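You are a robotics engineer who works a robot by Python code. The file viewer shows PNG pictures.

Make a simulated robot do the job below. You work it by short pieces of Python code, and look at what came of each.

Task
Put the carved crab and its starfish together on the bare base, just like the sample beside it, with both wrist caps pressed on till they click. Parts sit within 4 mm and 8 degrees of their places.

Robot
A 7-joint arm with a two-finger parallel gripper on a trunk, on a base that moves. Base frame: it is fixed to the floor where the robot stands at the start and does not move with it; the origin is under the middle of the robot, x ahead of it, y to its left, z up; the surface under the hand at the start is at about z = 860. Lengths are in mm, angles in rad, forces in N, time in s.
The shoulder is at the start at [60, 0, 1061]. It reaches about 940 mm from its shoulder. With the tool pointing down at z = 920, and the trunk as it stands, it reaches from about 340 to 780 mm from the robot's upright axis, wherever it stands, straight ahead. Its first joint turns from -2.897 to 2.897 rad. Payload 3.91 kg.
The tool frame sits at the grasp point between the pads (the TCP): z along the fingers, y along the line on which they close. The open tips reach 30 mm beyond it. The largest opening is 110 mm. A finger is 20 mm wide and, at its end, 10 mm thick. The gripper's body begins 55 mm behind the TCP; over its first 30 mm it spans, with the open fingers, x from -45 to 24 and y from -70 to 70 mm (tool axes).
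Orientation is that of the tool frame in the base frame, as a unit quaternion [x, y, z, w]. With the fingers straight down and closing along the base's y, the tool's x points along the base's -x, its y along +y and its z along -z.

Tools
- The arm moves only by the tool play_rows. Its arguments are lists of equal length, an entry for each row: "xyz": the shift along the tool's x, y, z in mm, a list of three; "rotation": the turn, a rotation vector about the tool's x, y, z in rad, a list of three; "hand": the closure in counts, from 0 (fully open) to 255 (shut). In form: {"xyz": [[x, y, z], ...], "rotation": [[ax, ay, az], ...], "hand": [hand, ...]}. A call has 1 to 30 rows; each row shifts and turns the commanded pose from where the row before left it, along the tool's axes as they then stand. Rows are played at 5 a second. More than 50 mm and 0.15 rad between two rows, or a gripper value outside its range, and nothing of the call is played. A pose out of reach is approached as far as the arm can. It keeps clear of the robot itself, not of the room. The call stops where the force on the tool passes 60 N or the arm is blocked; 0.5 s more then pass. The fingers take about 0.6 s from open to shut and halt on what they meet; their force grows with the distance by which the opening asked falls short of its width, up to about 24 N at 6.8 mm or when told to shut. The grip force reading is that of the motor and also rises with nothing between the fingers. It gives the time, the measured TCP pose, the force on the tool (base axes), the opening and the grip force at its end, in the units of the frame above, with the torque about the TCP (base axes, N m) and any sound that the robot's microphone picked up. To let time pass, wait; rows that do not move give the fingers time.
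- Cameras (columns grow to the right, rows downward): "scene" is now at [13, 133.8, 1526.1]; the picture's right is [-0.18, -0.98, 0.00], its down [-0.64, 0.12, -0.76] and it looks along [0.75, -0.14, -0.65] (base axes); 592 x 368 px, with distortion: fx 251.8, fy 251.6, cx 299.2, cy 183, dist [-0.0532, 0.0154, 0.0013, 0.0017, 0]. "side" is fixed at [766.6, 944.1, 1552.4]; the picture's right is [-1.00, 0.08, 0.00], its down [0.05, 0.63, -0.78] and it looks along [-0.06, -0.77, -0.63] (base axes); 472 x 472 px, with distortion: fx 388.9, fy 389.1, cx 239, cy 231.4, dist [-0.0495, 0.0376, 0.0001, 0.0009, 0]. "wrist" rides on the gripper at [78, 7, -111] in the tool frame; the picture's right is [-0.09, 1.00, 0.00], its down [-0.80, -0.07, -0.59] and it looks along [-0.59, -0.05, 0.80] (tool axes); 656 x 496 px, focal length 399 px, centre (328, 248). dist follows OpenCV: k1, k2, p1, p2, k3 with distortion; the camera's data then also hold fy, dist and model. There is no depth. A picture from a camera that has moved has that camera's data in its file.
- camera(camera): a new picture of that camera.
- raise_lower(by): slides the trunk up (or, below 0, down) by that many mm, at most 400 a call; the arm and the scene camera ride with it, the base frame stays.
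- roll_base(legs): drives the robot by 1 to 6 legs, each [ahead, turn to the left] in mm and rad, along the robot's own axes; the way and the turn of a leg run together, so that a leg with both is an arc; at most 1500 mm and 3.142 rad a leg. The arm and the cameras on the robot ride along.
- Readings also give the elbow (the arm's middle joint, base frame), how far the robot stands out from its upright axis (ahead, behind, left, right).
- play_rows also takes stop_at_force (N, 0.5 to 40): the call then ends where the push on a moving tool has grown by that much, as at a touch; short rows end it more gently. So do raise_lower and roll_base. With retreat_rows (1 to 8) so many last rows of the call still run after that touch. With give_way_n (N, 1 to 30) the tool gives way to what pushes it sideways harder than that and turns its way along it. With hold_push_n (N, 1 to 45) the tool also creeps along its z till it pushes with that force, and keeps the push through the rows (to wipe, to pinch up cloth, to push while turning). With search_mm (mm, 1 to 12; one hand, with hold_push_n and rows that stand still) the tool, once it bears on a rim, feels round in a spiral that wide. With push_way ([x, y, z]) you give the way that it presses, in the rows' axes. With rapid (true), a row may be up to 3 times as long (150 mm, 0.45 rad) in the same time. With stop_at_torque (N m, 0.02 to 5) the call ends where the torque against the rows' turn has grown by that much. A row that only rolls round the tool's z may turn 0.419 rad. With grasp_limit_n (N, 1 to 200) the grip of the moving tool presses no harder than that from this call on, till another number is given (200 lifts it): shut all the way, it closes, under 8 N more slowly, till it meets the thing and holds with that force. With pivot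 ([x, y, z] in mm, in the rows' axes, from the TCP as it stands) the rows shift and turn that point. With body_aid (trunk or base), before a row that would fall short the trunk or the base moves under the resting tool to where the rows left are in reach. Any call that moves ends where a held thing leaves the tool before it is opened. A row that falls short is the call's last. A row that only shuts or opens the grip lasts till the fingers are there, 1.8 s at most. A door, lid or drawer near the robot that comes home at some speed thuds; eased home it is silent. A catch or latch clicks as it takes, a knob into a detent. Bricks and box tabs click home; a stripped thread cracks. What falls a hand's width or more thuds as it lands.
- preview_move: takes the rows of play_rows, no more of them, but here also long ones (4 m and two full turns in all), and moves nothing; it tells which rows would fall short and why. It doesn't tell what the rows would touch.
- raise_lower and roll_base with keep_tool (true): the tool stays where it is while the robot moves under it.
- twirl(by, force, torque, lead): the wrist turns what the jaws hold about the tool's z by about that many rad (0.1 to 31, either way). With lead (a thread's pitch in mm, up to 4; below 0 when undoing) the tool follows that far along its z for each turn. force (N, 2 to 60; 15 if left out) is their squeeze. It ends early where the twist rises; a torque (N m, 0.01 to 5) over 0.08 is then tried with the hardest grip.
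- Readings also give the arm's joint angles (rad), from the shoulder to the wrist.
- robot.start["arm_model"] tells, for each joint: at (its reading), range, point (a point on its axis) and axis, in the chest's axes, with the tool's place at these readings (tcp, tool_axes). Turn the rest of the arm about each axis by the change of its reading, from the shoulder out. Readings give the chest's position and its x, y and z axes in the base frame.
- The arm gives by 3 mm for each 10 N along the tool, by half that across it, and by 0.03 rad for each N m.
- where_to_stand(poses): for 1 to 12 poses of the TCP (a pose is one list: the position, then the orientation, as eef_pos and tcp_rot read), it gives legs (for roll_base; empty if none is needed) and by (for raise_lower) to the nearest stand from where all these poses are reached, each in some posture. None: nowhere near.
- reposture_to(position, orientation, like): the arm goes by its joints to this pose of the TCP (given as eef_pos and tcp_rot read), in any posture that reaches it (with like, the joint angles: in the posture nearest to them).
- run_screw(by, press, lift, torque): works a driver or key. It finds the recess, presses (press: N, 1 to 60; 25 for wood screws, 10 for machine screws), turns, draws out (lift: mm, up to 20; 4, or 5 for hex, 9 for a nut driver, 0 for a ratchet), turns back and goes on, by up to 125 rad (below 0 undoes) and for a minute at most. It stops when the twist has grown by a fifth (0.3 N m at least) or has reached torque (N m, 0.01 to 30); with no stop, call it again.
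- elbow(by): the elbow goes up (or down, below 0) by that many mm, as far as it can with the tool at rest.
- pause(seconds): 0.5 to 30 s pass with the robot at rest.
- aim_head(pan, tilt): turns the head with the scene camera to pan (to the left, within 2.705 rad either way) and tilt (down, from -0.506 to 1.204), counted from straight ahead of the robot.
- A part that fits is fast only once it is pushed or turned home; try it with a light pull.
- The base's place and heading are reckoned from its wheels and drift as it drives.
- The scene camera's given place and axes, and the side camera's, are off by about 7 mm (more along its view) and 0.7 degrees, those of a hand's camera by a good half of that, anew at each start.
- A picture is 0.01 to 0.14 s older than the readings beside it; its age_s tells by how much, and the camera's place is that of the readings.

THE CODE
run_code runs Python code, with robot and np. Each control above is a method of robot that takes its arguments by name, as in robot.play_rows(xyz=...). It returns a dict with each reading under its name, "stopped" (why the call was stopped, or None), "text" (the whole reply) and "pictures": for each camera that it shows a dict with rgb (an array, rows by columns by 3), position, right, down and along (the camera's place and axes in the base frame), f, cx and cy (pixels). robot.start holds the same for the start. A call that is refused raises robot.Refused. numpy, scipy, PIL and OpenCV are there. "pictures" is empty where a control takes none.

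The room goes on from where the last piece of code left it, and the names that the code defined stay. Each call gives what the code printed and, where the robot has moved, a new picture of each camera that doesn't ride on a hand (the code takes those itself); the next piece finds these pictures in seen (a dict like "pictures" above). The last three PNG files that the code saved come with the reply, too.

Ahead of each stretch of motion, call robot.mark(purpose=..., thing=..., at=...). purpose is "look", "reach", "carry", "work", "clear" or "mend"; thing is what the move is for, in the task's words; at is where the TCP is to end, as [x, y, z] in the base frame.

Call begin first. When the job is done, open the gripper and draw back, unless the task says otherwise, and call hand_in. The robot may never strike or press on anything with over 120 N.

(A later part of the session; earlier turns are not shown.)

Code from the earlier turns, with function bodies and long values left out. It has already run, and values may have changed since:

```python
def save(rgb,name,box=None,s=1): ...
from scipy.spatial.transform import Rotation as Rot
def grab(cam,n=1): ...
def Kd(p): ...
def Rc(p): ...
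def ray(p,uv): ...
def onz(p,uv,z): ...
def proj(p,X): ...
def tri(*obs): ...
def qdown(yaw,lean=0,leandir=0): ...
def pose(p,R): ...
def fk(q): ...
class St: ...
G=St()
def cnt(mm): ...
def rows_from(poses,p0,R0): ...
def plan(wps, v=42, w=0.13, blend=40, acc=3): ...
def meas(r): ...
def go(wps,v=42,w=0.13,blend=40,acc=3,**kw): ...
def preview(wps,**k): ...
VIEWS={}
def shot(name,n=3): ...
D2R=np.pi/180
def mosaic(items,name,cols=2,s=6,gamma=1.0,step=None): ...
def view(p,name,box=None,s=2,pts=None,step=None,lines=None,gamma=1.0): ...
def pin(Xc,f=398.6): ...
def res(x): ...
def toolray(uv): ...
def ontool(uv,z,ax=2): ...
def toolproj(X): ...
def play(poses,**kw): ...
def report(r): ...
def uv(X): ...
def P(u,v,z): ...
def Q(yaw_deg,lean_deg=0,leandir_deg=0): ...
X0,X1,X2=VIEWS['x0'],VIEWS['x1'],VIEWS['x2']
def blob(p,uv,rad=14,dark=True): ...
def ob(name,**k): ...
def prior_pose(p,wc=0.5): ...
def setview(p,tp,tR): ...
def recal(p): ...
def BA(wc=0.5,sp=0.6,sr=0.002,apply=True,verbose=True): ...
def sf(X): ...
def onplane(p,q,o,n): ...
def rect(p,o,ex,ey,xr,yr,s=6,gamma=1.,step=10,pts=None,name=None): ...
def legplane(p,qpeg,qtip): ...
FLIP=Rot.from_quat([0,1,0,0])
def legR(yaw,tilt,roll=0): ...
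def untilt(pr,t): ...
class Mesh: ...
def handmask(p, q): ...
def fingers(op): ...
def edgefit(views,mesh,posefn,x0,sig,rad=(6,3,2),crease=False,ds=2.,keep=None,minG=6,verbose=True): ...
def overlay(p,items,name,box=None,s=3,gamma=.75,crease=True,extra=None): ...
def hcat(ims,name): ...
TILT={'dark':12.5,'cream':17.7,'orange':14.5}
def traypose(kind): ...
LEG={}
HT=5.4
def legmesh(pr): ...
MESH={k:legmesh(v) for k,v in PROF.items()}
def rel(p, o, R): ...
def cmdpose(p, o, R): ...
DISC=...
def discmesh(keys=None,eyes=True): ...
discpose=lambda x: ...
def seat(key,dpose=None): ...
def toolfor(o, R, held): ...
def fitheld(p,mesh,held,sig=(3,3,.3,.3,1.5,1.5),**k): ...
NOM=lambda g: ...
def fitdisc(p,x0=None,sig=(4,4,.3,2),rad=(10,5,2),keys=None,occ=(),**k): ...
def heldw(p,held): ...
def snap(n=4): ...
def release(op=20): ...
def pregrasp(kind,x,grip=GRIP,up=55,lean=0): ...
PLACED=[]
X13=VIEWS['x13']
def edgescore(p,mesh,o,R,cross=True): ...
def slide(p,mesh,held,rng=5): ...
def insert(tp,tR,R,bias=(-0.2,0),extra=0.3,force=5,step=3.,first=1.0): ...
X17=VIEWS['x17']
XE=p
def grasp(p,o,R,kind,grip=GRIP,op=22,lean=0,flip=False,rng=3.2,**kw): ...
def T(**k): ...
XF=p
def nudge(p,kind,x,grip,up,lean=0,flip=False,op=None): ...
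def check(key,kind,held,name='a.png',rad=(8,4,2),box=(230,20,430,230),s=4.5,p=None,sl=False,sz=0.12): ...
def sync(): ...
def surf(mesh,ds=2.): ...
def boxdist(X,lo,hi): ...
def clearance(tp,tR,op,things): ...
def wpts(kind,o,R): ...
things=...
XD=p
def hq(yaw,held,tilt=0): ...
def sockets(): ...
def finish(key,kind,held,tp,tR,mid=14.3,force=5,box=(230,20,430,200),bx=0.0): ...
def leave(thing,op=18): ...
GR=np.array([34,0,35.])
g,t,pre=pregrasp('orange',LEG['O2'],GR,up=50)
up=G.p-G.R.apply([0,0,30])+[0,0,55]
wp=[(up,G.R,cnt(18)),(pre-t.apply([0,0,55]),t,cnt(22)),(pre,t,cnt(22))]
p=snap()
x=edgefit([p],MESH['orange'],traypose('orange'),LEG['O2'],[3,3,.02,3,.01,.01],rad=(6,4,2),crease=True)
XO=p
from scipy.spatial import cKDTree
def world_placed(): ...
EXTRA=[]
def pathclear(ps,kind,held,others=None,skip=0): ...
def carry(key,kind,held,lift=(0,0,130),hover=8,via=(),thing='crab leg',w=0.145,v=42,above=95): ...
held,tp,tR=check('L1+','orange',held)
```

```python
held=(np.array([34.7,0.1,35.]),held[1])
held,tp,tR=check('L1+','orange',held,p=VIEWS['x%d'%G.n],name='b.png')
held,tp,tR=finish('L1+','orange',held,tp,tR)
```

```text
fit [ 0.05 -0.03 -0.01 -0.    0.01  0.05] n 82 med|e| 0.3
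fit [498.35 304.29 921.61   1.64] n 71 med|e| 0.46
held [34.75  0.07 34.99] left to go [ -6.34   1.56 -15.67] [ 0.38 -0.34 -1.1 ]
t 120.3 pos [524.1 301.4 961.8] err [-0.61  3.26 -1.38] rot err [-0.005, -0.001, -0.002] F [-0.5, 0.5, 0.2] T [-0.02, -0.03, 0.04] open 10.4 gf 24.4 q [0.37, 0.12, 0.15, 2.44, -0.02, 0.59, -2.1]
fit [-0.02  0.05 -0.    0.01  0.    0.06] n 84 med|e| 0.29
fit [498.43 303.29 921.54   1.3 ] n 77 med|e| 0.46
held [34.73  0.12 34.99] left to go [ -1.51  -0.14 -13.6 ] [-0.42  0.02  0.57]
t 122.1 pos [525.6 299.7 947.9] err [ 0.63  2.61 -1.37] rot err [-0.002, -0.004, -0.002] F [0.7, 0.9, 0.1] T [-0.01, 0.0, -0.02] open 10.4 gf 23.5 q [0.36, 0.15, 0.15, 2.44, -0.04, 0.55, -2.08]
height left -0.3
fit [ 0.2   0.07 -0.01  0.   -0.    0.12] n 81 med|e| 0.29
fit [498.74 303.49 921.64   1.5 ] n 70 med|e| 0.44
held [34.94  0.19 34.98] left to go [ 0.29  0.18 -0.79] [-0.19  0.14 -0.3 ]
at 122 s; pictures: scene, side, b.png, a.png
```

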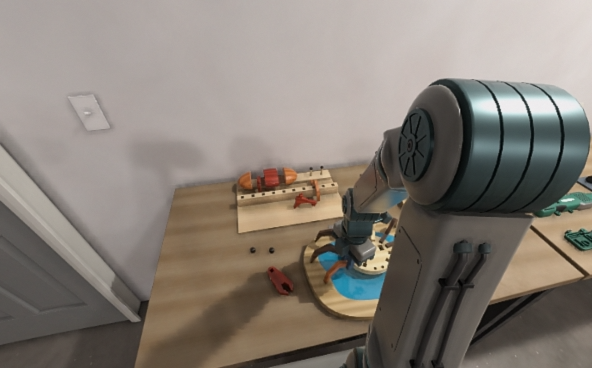

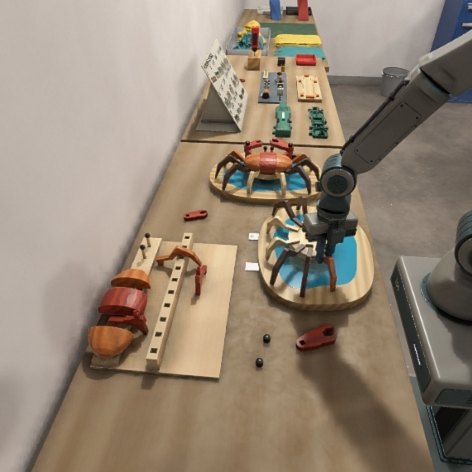

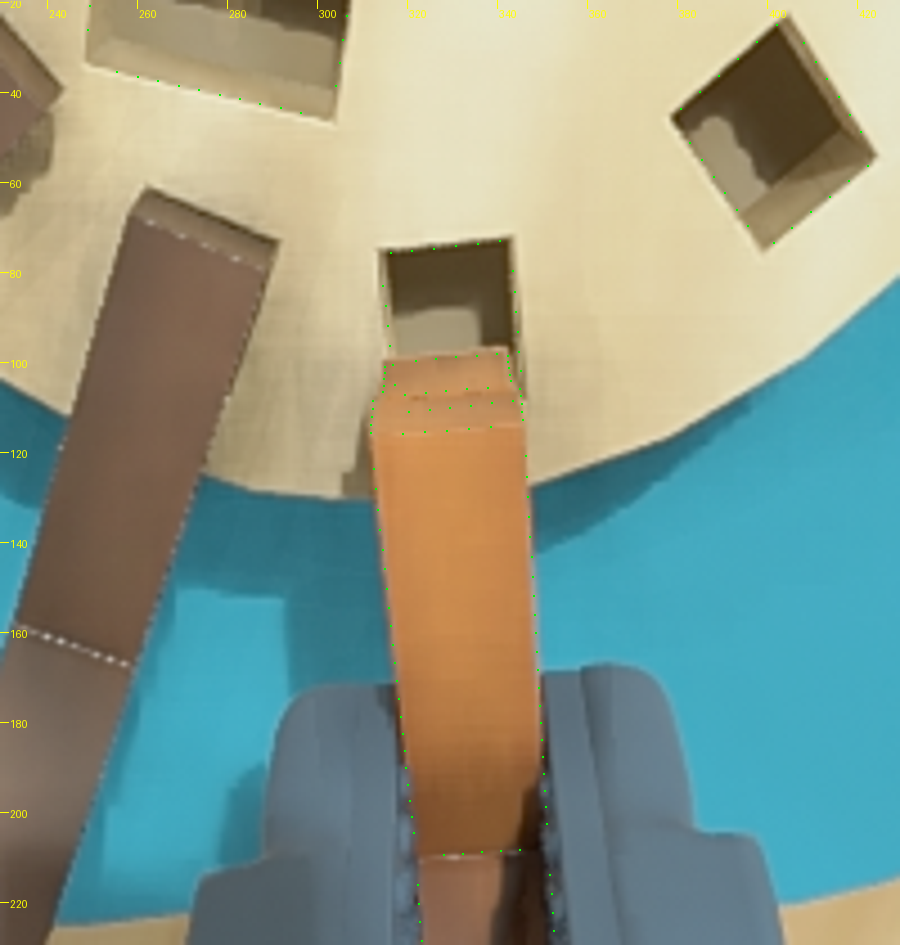

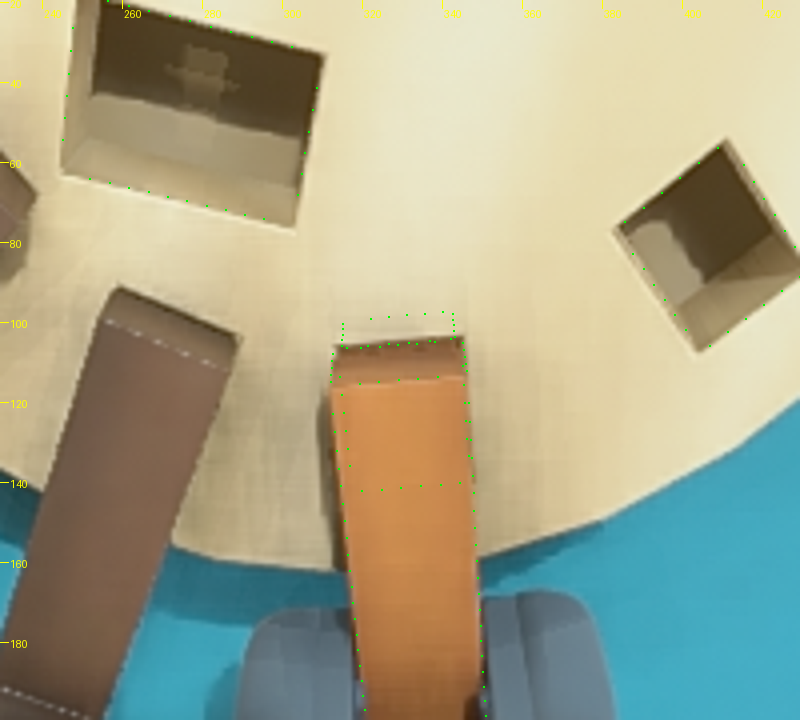

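```python
PLACED.append(('L1+','orange'))
ap=np.array([(0.3,0.5),(11.2,4),(8,13.5),(28,20.7),(51,21.5),(73,-1.3),(75.5,-2.5),(78.3,-0.7),(78,3.5),(68.3,34.8),(72,36.3),(67.2,51.2),(43.2,43),(43.2,41),(26.5,31.5),(25.5,28.5),(-6.2,17.5),(50.3,46),(59.7,49.3),(55.7,59.5),(46.5,56.5)])-[0.3,0.5]
ap[:,1]+=0.02*ap[:,0]; ap=untilt(ap,20.2); print(ap.T)
def armmesh(pr,post):
    m=Mesh().extrude(np.r_[[[-0.2,9.55]],pr[3:17]],-HT,HT).extrude([(0.2,0),(11.6,0),(11.6,9.6),(0.2,9.6)],-4.8,4.8)
    r0,z0,z1,a=post
    m.extrude([(r0-a,z0),(r0+a,z0),(r0+a,z1),(r0-a,z1)],-a,a)
    return m
POST=((ap[17,0]+ap[18,0])/2,ap[11:13,1].mean(),ap[19:21,1].mean(),5.0); print(POST)
MESH['arm']=armmesh(ap,POST); TILT['arm']=20.2
LEG['R1']=edgefit([X1,X2,X13,X17,XO],MESH['arm'],traypose('arm'),[752.3,404,870,88.5,0,0],[3,3,2,3,2,1],rad=(6,3,2),crease=True)
its=[(MESH['arm'],*traypose('arm')(LEG['R1']))]
hcat([overlay(X17,its,None,(40,65,265,200),3.2),overlay(X13,its,None,(405,0,525,170),3.2)],'a.png')
hcat([view(XE,None,(0,120,230,320),3.5,gamma=.8),view(X1,None,(440,215,540,315),5,gamma=.8)],'b.png')
```

```text
[[  0.    11.51  11.77  33.16  55.18  68.11  70.06  73.33  74.49  76.13  80.15  80.75  55.23  54.54  35.47  33.49  -0.28  62.98  73.01  72.75  63.01]
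 [  0.    -0.27   9.69   9.91   3.15 -25.43 -27.37 -26.6  -22.56   9.99  10.19  25.74  25.88  24.    20.54  18.05  18.08  26.38  26.4   37.28  37.47]]
(np.float64(67.99413465743302), np.float64(25.807369074565745), np.float64(37.37570921067261), 5.0)
fit [752.07 403.72 870.31  87.82  -0.33   0.27] n 872 med|e| 0.47
at 122 s; pictures: a.png, b.png
```

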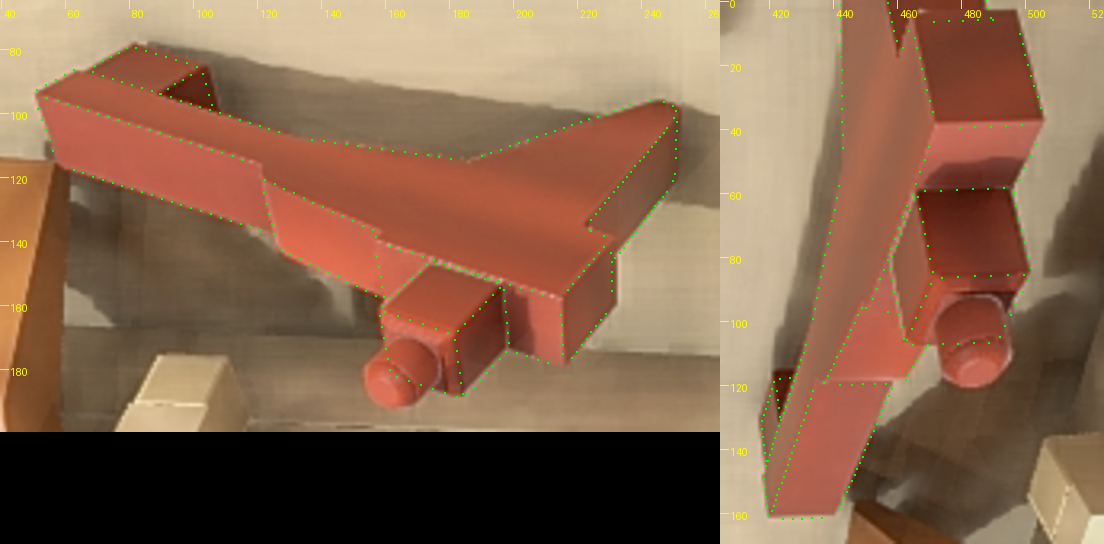

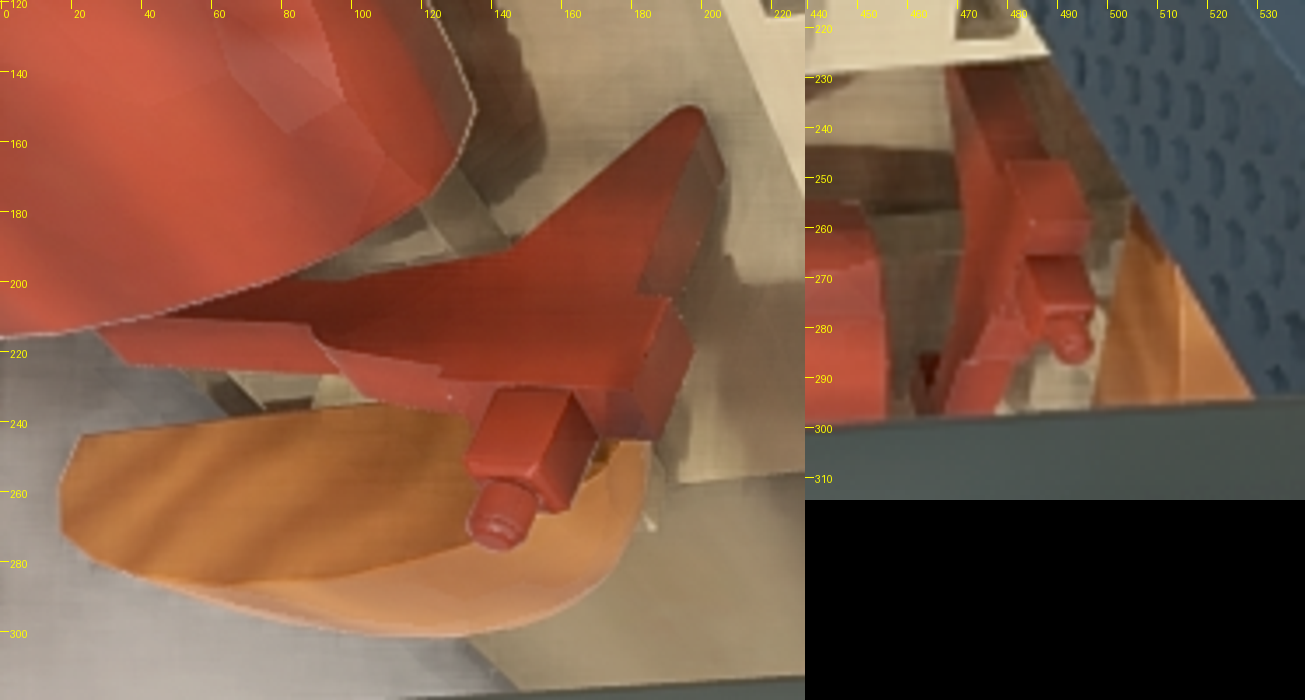

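```python
leave('crab leg (orange)')
GR=np.array([35,0,34.])
g,t,pre=pregrasp('arm',LEG['R1'],GR,up=48)
robot.mark(purpose='reach',thing='crab arm (red)',at=g.tolist())
wp=[(G.p+[0,0,80],G.R,cnt(18)),(pre-t.apply([0,0,60]),t,cnt(22)),(pre,t,cnt(22))]
o,R=seat('arm+'); tpx,tRx=toolfor(o,R,NOM(GR))
preview(wp+[(g,t,cnt(20)),(g+[0,0,120],t,255),(tpx+[0,0,100],tRx,255),(tpx,tRx,255)])
print(pathclear(plan(wp),None,None)[:6],clearance(g,t,22,{'O1':wpts('orange',*traypose('orange')(LEG['O1']))}))
go(wp,blend=45,w=0.145)
p=snap()
LEG['R1']=edgefit([X1,X2,X13,X17,XO,p],MESH['arm'],traypose('arm'),LEG['R1'],[3,3,1,3,.3,.3],rad=(6,4,2),crease=True)
x=edgefit([p],MESH['arm'],traypose('arm'),LEG['R1'],[3,3,.02,3,.01,.01],rad=(6,4,2),crease=True)
overlay(p,[(MESH['arm'],*traypose('arm')(x))],'a.png',(0,0,656,330),2)
XR=p; print(G.n)
```

```text
t 122.9 pos [525.4 300.  947.8] err [ 0.43  2.91 -1.47] rot err [-0.001, 0.0, -0.002] F [-0.1, -0.2, -0.4] T [0.03, -0.02, -0.02] open 18.4 gf 0.0 q [0.36, 0.15, 0.15, 2.44, -0.04, 0.55, -2.08]
   > mean force: [-0.11, -0.22, -0.01]
27 every row is in reach
[(99, 4, 53), (99, 15, 79), (99, 36, 109), (99, 42, 119), (99, 33, 118), (99, 32, 117)] {'O1': (21.3, 24.9)}
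t 125.9 pos [811.9 276.4 959.2] err [ 1.2   0.08 -0.12] rot err [-0.004, 0.004, -0.002] F [-0.2, -0.5, -0.6] T [-0.01, -0.03, 0.02] open 21.7 gf 0.0 q [0.29, 0.75, 0.16, 1.42, 0.27, 1.05, -1.84]
fit [752.36 403.79 870.04  88.08  -0.22   0.45] n 1021 med|e| 0.51
fit [752.53 404.5  870.05  88.06  -0.22   0.45] n 148 med|e| 0.25
47
at 126 s; pictures: scene, side, a.png
```

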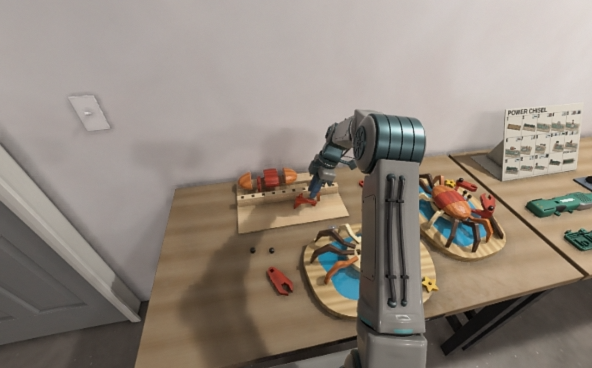

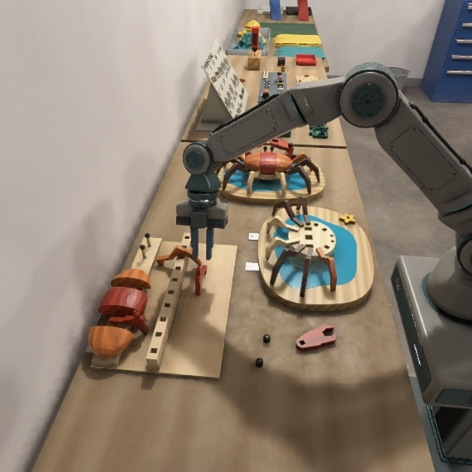

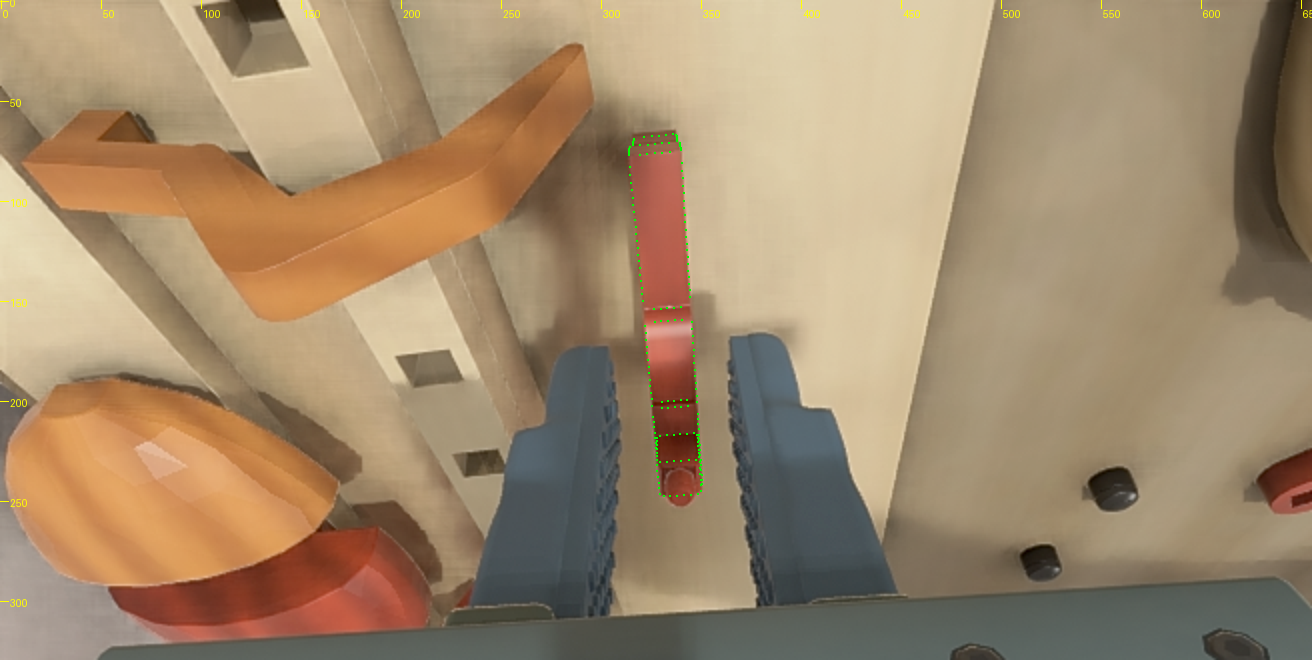

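```python
held=grasp(p,*traypose('arm')(x),'arm',grip=GR,op=20,rng=2.0)
carry('arm+','arm',held,lift=(0,0,140),thing='crab arm (red)')
held,tp,tR=check('arm+','arm',held)
```

```text
grasp step [-0.02 -0.41 48.66]
t 127.5 pos [813.8 292.2 914.6] err [-0.5  -0.29  1.03] rot err [-0.0, 0.001, -0.005] F [0.6, -0.6, -0.3] T [0.01, 0.01, 0.01] open 20.2 gf 0.1 q [0.28, 0.81, 0.17, 1.45, 0.28, 0.95, -1.85]
t 128.1 pos [813.9 292.2 914.4] err [-0.4  -0.29  0.83] rot err [-0.0, 0.001, -0.005] F [-0.2, 0.7, 0.7] T [0.03, 0.0, -0.02] open 10.3 gf 23.6 q [0.28, 0.82, 0.17, 1.45, 0.28, 0.96, -1.85]
   > mean force: [-0.39, 0.26, 0.17]
slide 0.2 1.98 1.67
fit [-0.03  0.24  0.01  0.    0.34  0.38] n 111 med|e| 0.24
clear [(60, 72, 149), (42, 65, 150), (39, 67, 150), (46, 75, 150), (48, 78, 150), (53, 65, 134), (43, 43, 100), (20, 24, 75), (15, 18, 62)] [15 18 62]
16 every row is in reach
t 131.8 pos [487.3 277.3 963.3] err [ 1.04 -0.86 -0.51] rot err [-0.003, -0.0, -0.002] F [0.2, -0.9, 0.4] T [-0.02, -0.01, 0.01] open 10.3 gf 24.1 q [0.52, 0.07, 0.18, 2.49, -0.02, 0.59, -2.82]
fit [ 0.1  -0.05  0.    0.01  0.03 -0.07] n 110 med|e| 0.23
fit [498.92 303.94 921.6    2.08] n 32 med|e| 0.28
held [34.87  0.2  34.01] left to go [  0.12   1.95 -16.46] [ 0.11 -0.16 -1.03]
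at 132 s; pictures: scene, side, b.png, a.png
```

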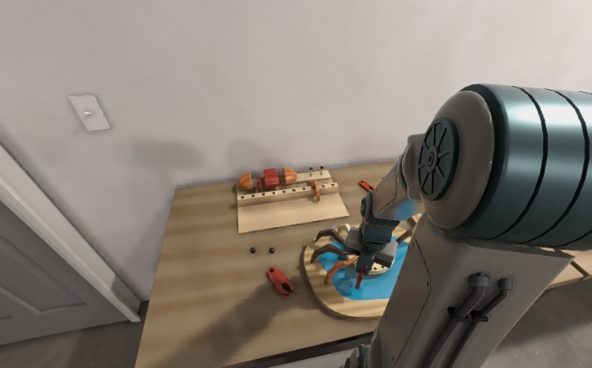

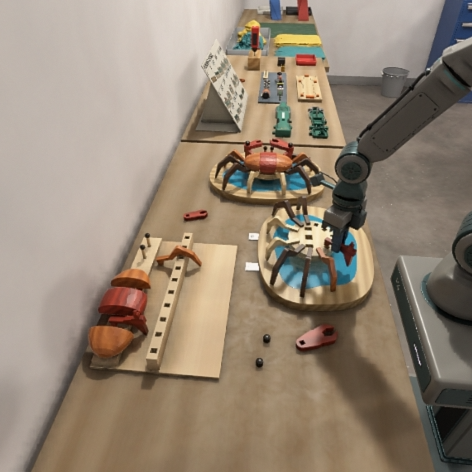

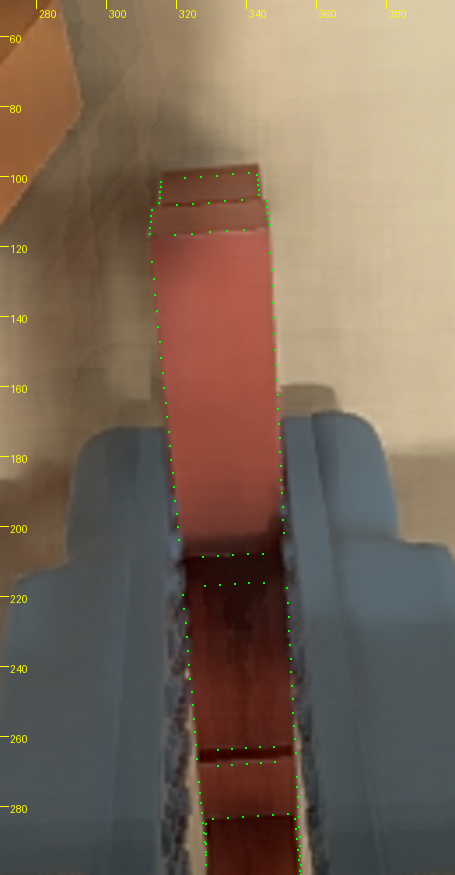

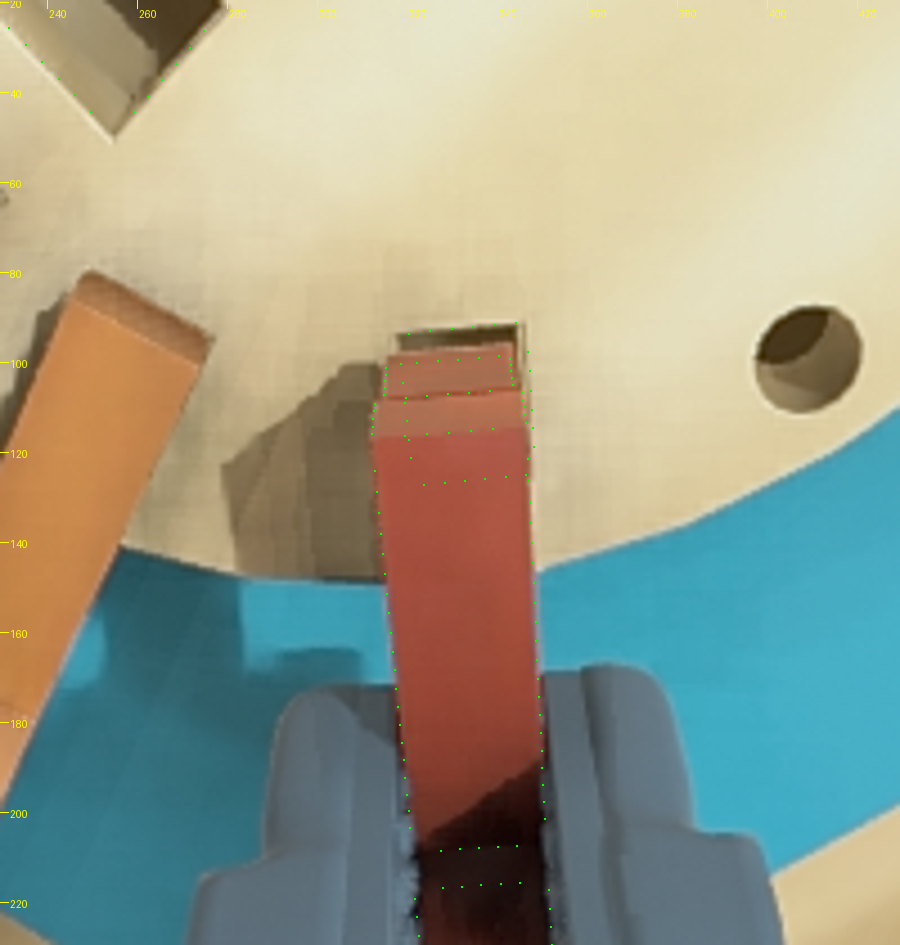

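```python
p=VIEWS['x%d'%G.n]
d=fitdisc(p,sig=(4,4,.12,.15),occ=[(MESH['arm'],*heldw(p,held))],keys=['sh+','arm+','shC'])
o,R=discpose(d); print('eye',R.inv().apply(onz(p,[(409,99),(397,100.5),(421,97.5)],d[2])-o))
held,tp,tR=finish('arm+','arm',held,tp,tR,bx=0.2)
```

```text
fit [498.92 303.94 921.6    2.08] n 32 med|e| 0.28
eye [[-58.96  12.64   0.  ]
 [-56.34  16.16   0.  ]
 [-61.57   9.14   0.  ]]
t 132.5 pos [486.1 276.5 960.7] err [ 1.1  -0.62 -0.95] rot err [-0.007, 0.002, -0.0] F [0.4, -0.4, 0.1] T [0.0, 0.04, -0.04] open 10.3 gf 24.8 q [0.52, 0.07, 0.18, 2.5, -0.03, 0.58, -2.84]
fit [ 0.02 -0.03  0.    0.01  0.02 -0.03] n 112 med|e| 0.23
fit [498.13 303.21 921.6    1.5 ] n 33 med|e| 0.22
held [34.89  0.17 34.01] left to go [  0.51  -0.04 -14.08] [ 0.19 -0.09  0.66]
t 134.2 pos [484.1 278.  948.2] err [-0.54  0.36  0.92] rot err [-0.003, -0.005, 0.002] F [1.7, -0.1, 0.5] T [-0.01, -0.08, -0.02] open 10.3 gf 24.5 q [0.52, 0.1, 0.17, 2.52, -0.02, 0.52, -2.84]
height left -0.3
fit [-0.04 -0.03  0.01  0.01  0.02 -0.05] n 108 med|e| 0.22
fit [498.46 303.75 921.61   2.22] n 32 med|e| 0.25
held [34.85  0.14 34.02] left to go [-1.06  0.56 -0.92] [-0.42 -0.12 -0.5 ]
at 134 s; pictures: scene, side, a.png
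```

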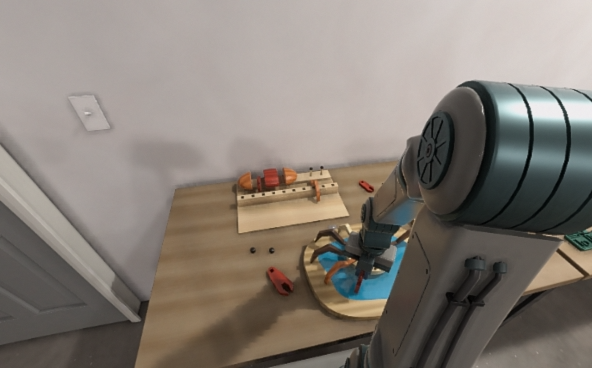

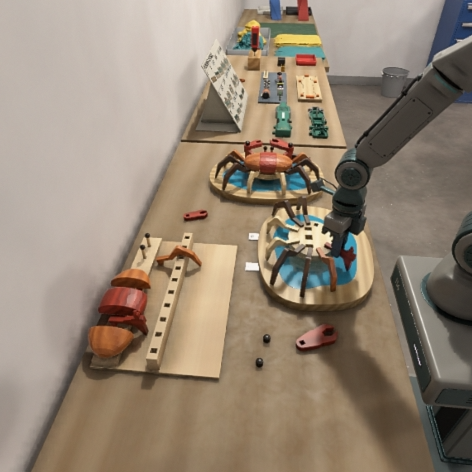

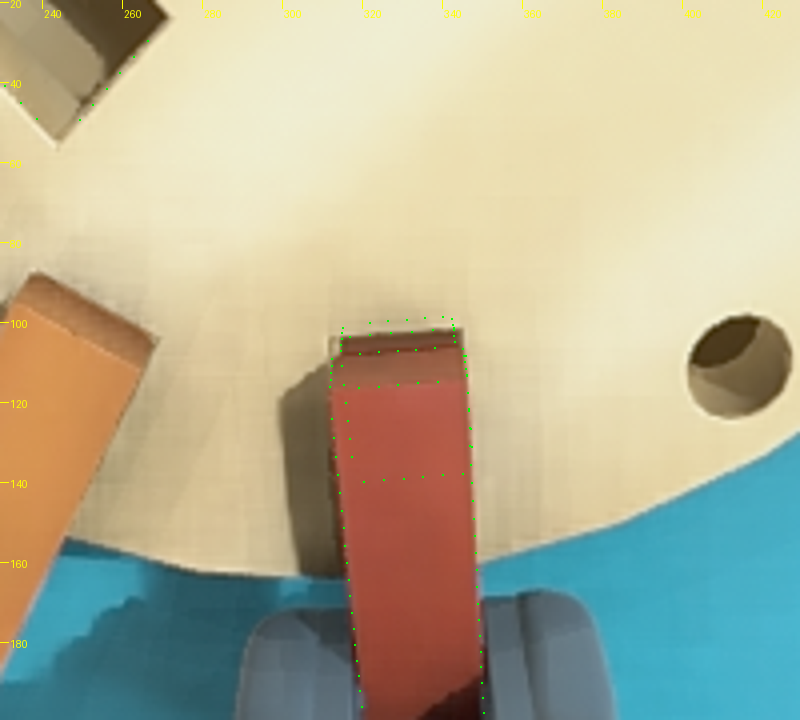

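```python
R=seat('arm+')[1]; p0=G.p+R.apply([-0.3,0,-1.6])
play([(p0,G.R,255),(p0,G.R,255)])
PLACED.append(('arm+','arm'))
leave('crab arm (red)')
p=snap(2); view(p,'b.png',(230,20,430,200),4)
LEG['O1']=edgefit([X1,X13,X17,XF,XD,XO,XR],MESH['orange'],traypose('orange'),LEG['O1'],[3,3,1,3,1,1],rad=(4,2),crease=True)
GR=np.array([45,0,37.])
g,t,pre=pregrasp('orange',LEG['O1'],GR,up=45,lean=32)
things={'wall':things['wall'],'rack':np.array([P(u,v,906) for u in range(797,821,2) for v in range(330,450,2)]),'tray':np.array([P(u,v,869) for u in range(800,880,2) for v in range(350,420,2)])}
print(uv(g),clearance(g,t,22,things))
robot.mark(purpose='reach',thing='crab leg (orange)',at=g.tolist())
wp=[(G.p+[0,0,85],G.R,cnt(18)),(P(560,370,1050),Q(45),cnt(22)),(P(680,380,1050),Q(-70,8,0),cnt(22)),(pre-t.apply([0,0,55]),t,cnt(22)),(pre,t,cnt(22))]
ps=plan(wp,blend=45,w=0.148); print(len(ps),np.min(pathclear(ps,None,None,skip=2),0))
preview(wp+[(g,t,cnt(20))])
```

```text
t 134.7 pos [485.4 277.4 945.7] err [ 0.56 -0.02  0.02] rot err [0.001, -0.002, 0.001] F [0.8, -0.4, 2.4] T [0.0, 0.03, 0.02] open 10.3 gf 24.0 q [0.52, 0.11, 0.17, 2.52, -0.02, 0.52, -2.83]
t 135.3 pos [485.6 277.6 944. ] err [ 0.76  0.18 -1.68] rot err [0.001, -0.002, 0.001] F [0.5, 0.3, 0.1] T [0.02, 0.0, 0.03] open 18.3 gf 0.0 q [0.52, 0.12, 0.17, 2.52, -0.02, 0.52, -2.83]
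   > mean force: [0.44, -0.43, 0.99]
fit [ 872.94  387.5   870.84 -178.87    1.6    -0.09] n 1137 med|e| 0.41
[839.98 386.77 918.87] {'wall': (83.9, 14.2), 'rack': (13.3, 55.2), 'tray': (18.3, 92.1)}
44 [ 99  44 114]
30 every row is in reach
at 135 s; pictures: scene, side, b.png
```

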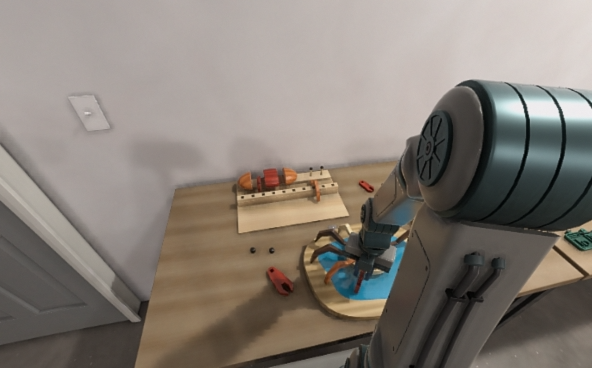

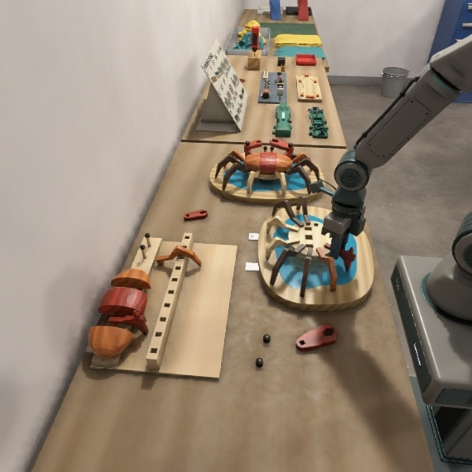

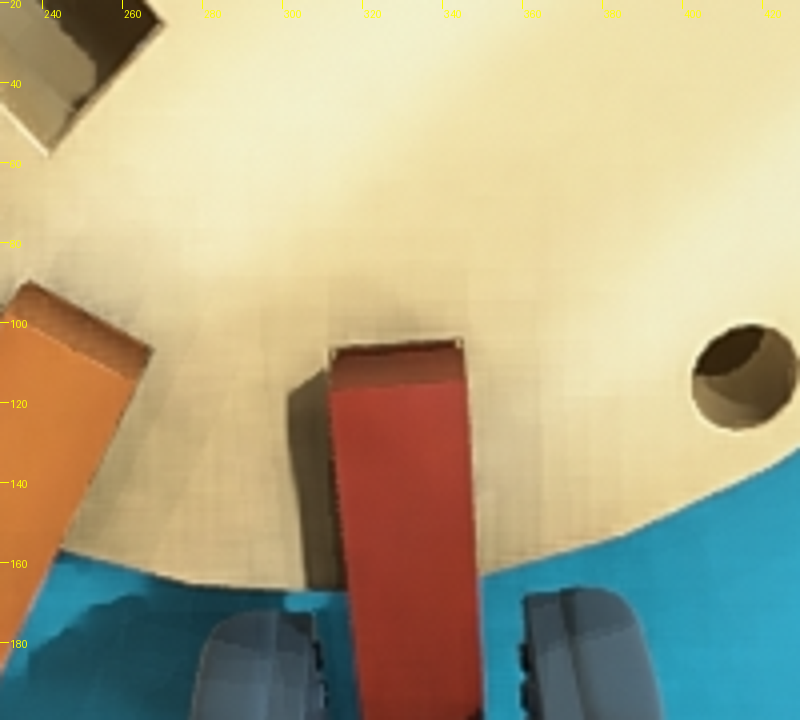

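```python
LEAN=34
g,t,pre=pregrasp('orange',LEG['O1'],GR,up=45,lean=LEAN)
wp=[(G.p+[0,0,85],G.R,cnt(18)),(P(560,370,1050),Q(45),cnt(22)),(P(680,380,1050),Q(-70,8,0),cnt(22)),(pre-t.apply([0,0,55]),t,cnt(22)),(pre,t,cnt(22))]
ps=plan(wp,blend=45,w=0.148)
play(ps[:len(ps)-30]); pm=snap(2); XM=pm; play(ps[len(ps)-30:])
p=snap()
x=edgefit([p],MESH['orange'],traypose('orange'),LEG['O1'],[3,3,.02,3,.01,.01],rad=(8,4,2),crease=True)
overlay(p,[(MESH['orange'],*traypose('orange')(x))],'a.png',(0,0,656,330),2)
view(pm,'b.png',(0,0,656,330),1.6)
XO1=p; print(G.n)
```

```text
t 138.8 pos [ 606.7  270.3 1048.7] err [ 1.6  -0.73  0.18] rot err [0.001, 0.006, -0.003] F [-0.9, 0.3, -0.2] T [0.04, 0.01, -0.01] open 21.5 gf 0.1 q [0.39, 0.15, 0.19, 2.07, -0.04, 0.93, -1.08]
t 145.4 pos [880.9 243.9 961.2] err [ 1.52  1.93 -0.49] rot err [-0.004, 0.005, -0.003] F [0.7, 0.7, 0.2] T [0.02, 0.01, 0.0] open 21.5 gf 0.0 q [-0.16, 0.8, -0.44, 1.39, 0.52, 0.75, 2.67]
fit [ 872.28  388.45  870.84 -179.      1.6    -0.09] n 135 med|e| 0.14
55
at 145 s; pictures: scene, side, a.png, b.png
```

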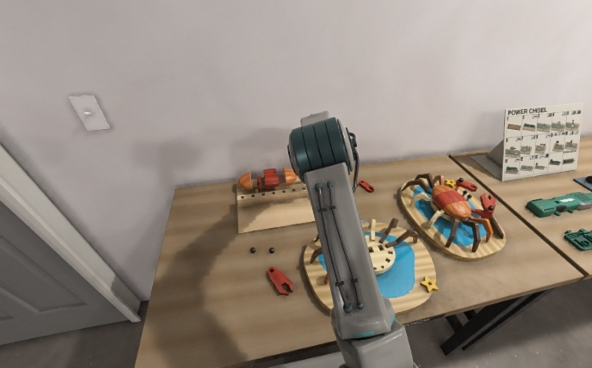

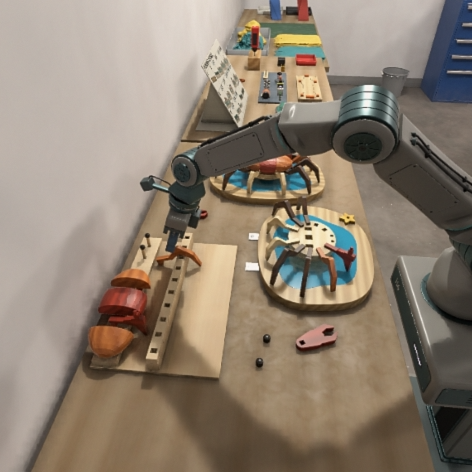

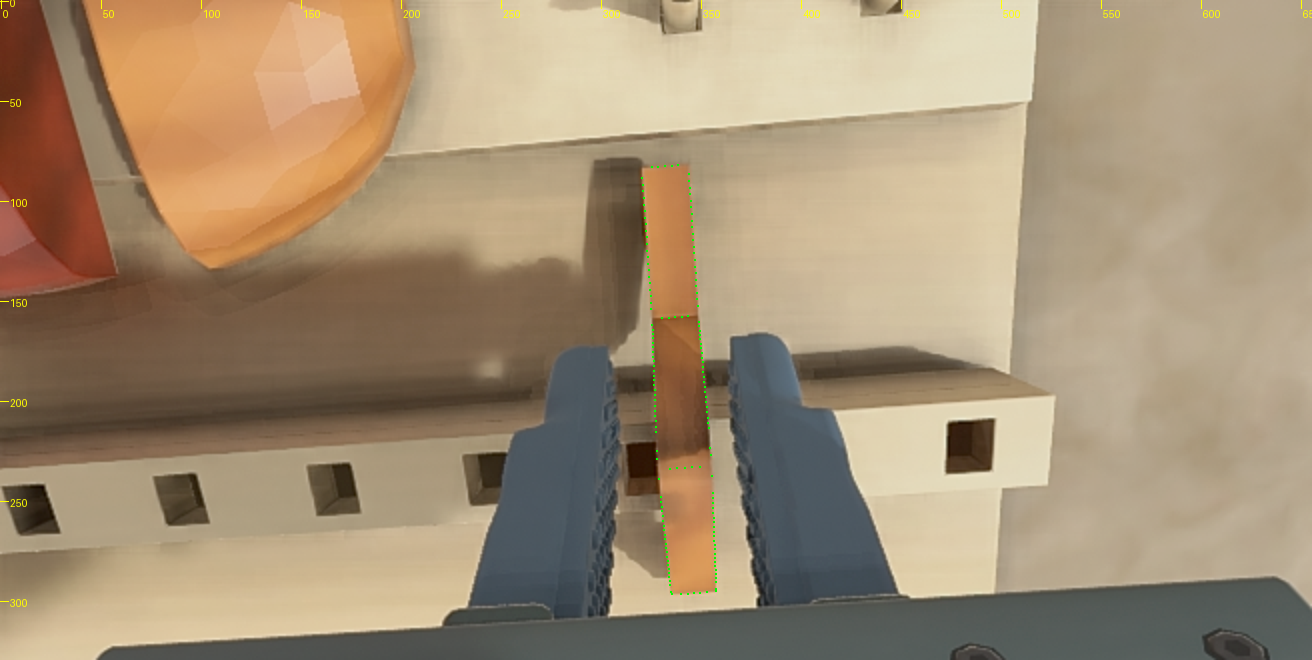

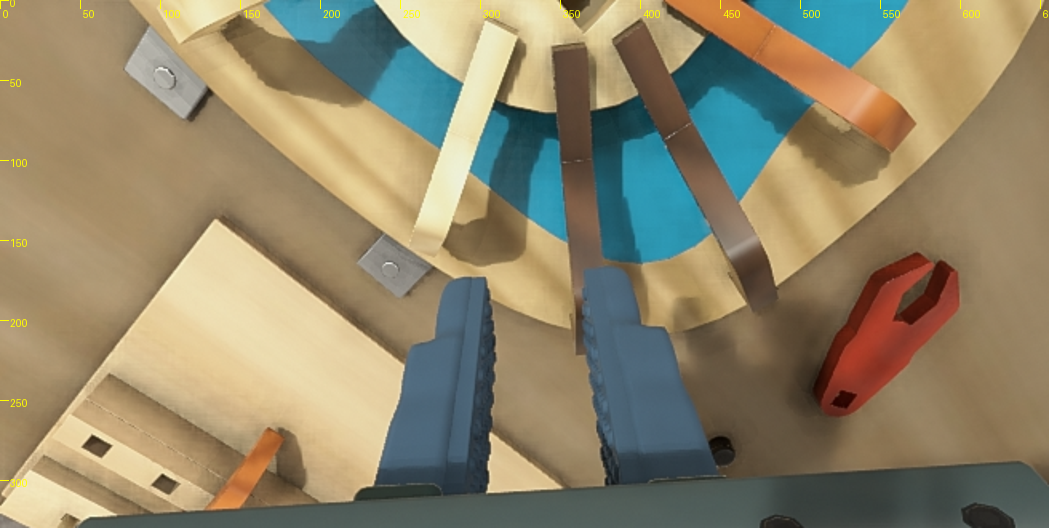

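```python
o,R=seat('L1-'); hh=(Rot.from_euler('y',-LEAN*D2R).apply(NOM(GR)[0]),Rot.from_euler('y',-LEAN*D2R)*FLIP); tpx,tRx=toolfor(o,R,hh)
print(clearance(tpx,tRx,18,{'w':world_placed()}))
held=grasp(p,*traypose('orange')(x),'orange',grip=GR,op=20,lean=LEAN,rng=3.0)
carry('L1-','orange',held,lift=(-20,0,135),thing='crab leg (orange)')
held,tp,tR=check('L1-','orange',held,box=(200,0,470,230),s=4)
```

```text
{'w': (4.2, 31.5)}
grasp step [ 0.52  1.35 43.69]
t 146.9 pos [894.3 237.5 919.2] err [ 1.34 -1.13 -1.07] rot err [-0.001, 0.001, 0.0] F [0.6, 0.1, 0.0] T [0.0, 0.02, -0.03] open 20.5 gf 0.1 q [-0.13, 0.88, -0.41, 1.35, 0.56, 0.7, 2.65]
t 147.5 pos [894.4 237.6 918.9] err [ 1.44 -1.03 -1.37] rot err [-0.001, 0.001, 0.0] F [0.9, 0.6, 0.1] T [0.02, -0.02, 0.02] open 10.4 gf 23.6 q [-0.13, 0.88, -0.41, 1.35, 0.56, 0.7, 2.65]
   > mean force: [0.14, -0.01, 0.28]
slide 0.2 2.28 1.21
fit [-0.03  0.24  0.    0.02 -0.02  0.66] n 74 med|e| 0.25
clear [(55, 100, 133), (43, 86, 123), (44, 80, 121), (37, 74, 120), (47, 79, 122), (55, 63, 110), (42, 38, 80), (16, 21, 57), (9, 15, 46)] [ 9 15 46]
17 every row is in reach
t 151.4 pos [495.5 132.3 967.1] err [-0.74  1.46  0.5 ] rot err [-0.003, 0.004, 0.001] F [-0.4, -0.5, 0.1] T [-0.01, 0.01, -0.01] open 10.4 gf 24.4 q [0.66, 0.45, -0.3, 2.04, 0.64, 1.16, 0.48]
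fit [-0.21  0.09  0.    0.05 -0.   -0.16] n 54 med|e| 0.22
fit [498.26 304.54 921.61   1.02] n 105 med|e| 0.31
held [16.22  0.32 55.73] left to go [  0.05   0.47 -18.14] [-0.15  0.18  0.17]
at 151 s; pictures: scene, side, b.png, a.png
```

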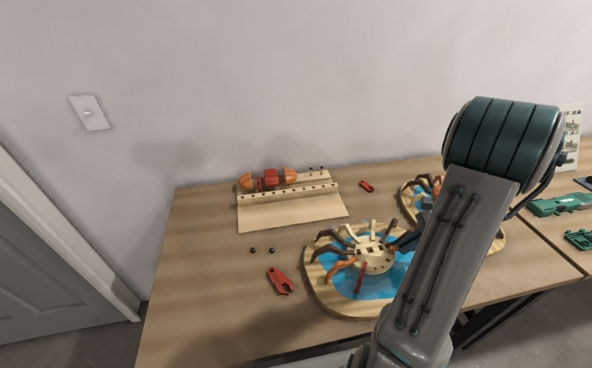

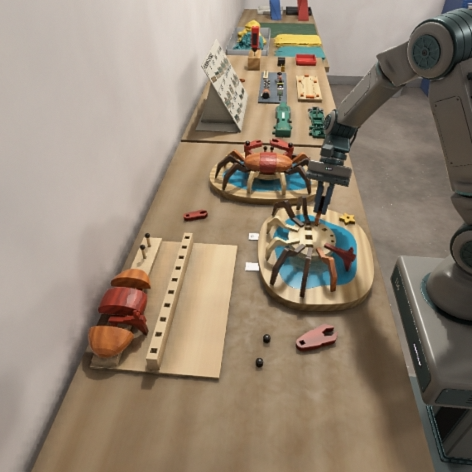

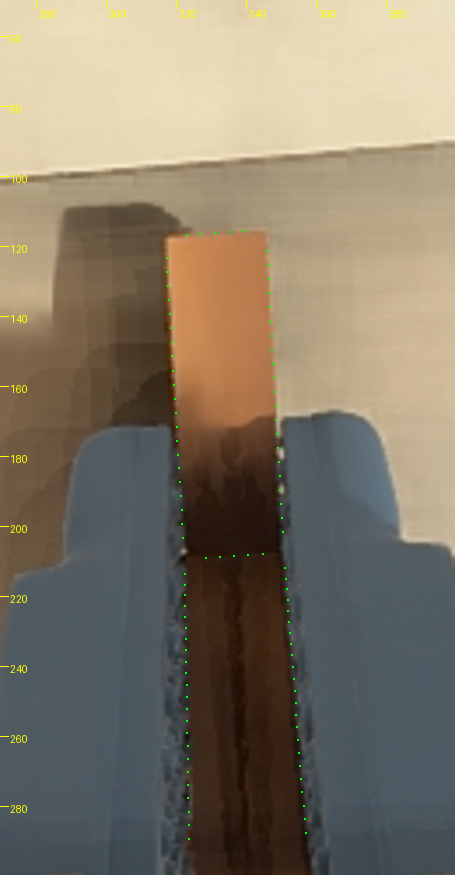

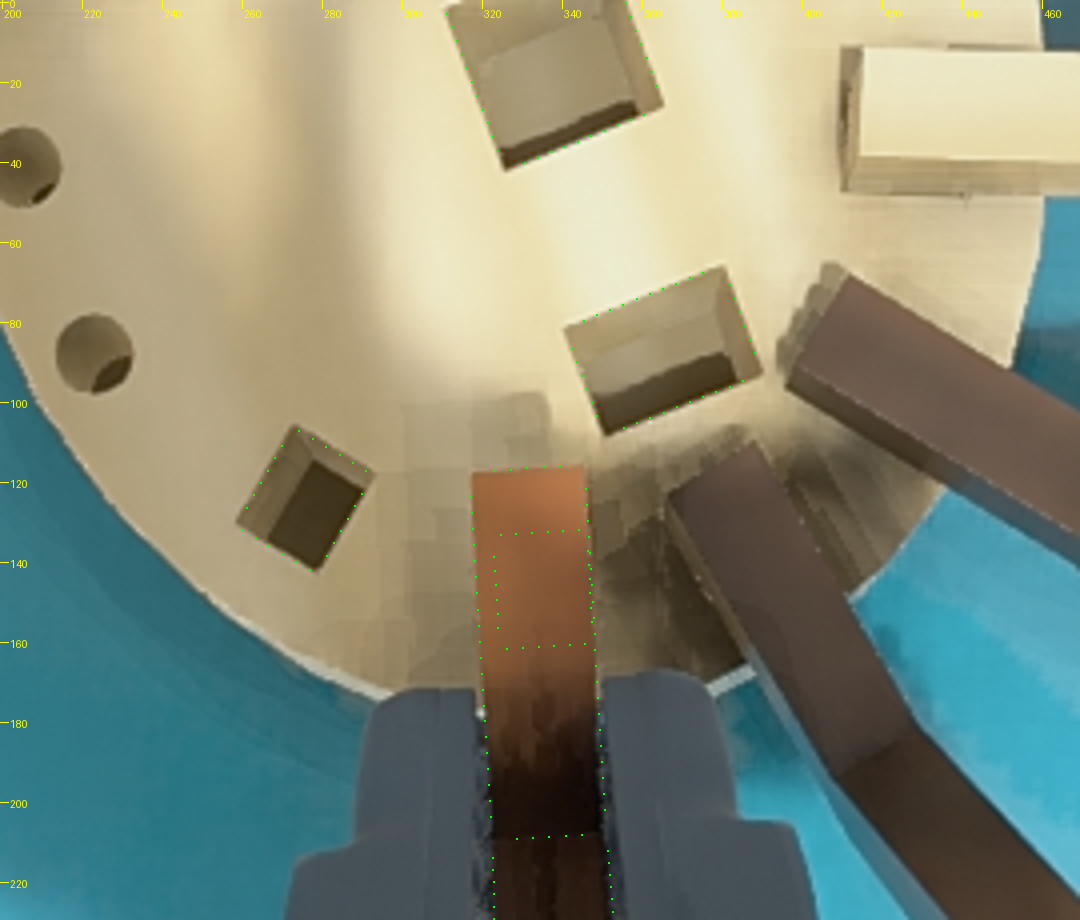

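```python
p=VIEWS['x%d'%G.n]
d=fitdisc(p,sig=(4,4,.12,.15),occ=[(MESH['orange'],*heldw(p,held))],keys=['sh-','arm-','shC'])
o,R=discpose(d); print('eyes',R.inv().apply(onz(p,[(205.2,41),(223,87.7),(213.3,88),(232.7,87.5)],d[2])-o))
held,tp,tR=finish('L1-','orange',held,tp,tR)
```

```text
fit [498.26 304.54 921.61   1.02] n 105 med|e| 0.31
eyes [[-58.69  10.14   0.  ]
 [-58.74 -11.63   0.  ]
 [-62.84 -10.15   0.  ]
 [-54.66 -13.15   0.  ]]
t 153.5 pos [495.3 130.8 951.3] err [-1.27  0.13  3.14] rot err [-0.002, 0.005, 0.004] F [0.1, 0.5, 1.3] T [0.08, -0.07, 0.03] open 10.4 gf 23.4 q [0.67, 0.49, -0.29, 2.05, 0.66, 1.13, 0.45]
height left -0.3
fit [-0.04 -0.07 -0.    0.03  0.   -0.07] n 52 med|e| 0.21
fit [497.3  304.08 922.34   0.95] n 89 med|e| 0.38
held [16.17  0.26 55.73] left to go [ 0.02 -0.6  -0.84] [-0.28  0.04  0.26]
at 154 s; pictures: scene, side, a.png
```

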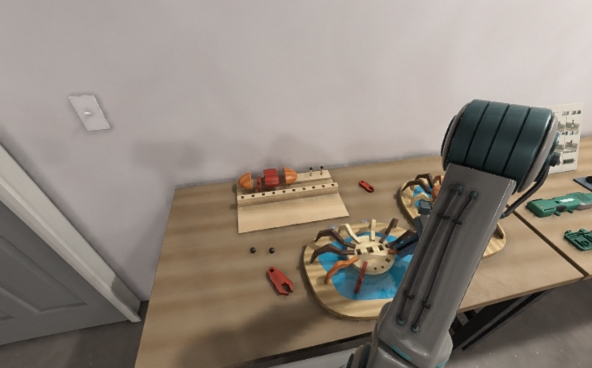

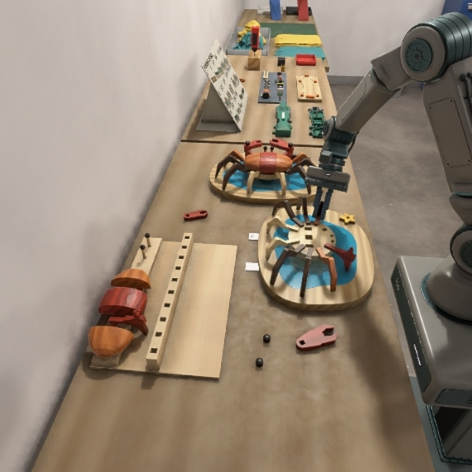

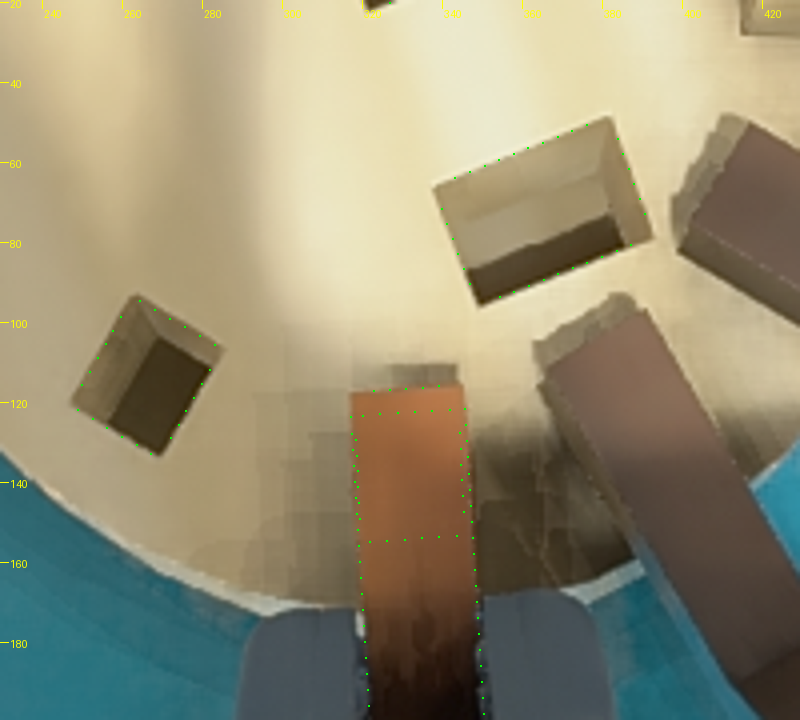

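```python
PLACED.append(('L1-','orange'))
nm={id(v):k for k,v in VIEWS.items()}
print({n:nm[id(v)] for n,v in dict(XE=XE,XF=XF,XD=XD,XO=XO,XR=XR,XO1=XO1).items()})
e=nm[id(XE)]
print('pin',T(**{e:(141.5,271.5),'x1':(493.5,284)}),'front top -v',T(**{e:(177.5,230.7),'x1':(484,259.5)}),'post base',T(**{e:(163,231),'x1':(483.5,265.7)}))
print(uv(onz(XE,(197,149.5),869.5)))
view(VIEWS['x23'],'a.png',(0,0,330,330),3.6,gamma=.8)
view(VIEWS['x48'],'b.png',(0,150,330,330),3.6,gamma=.8)
```

```text
{'XE': 'x22', 'XF': 'x28', 'XD': 'x35', 'XO': 'x41', 'XR': 'x47', 'XO1': 'x55'}
pin (array([857.8, 596.9, 938.9]), np.float64(0.6)) front top -v (array([842.9, 591.7, 922.6]), np.float64(0.6)) post base (array([850.4, 592.5, 921.5]), np.float64(0.2))
[842.63 591.41 869.5 ]
at 154 s; pictures: a.png, b.png
```

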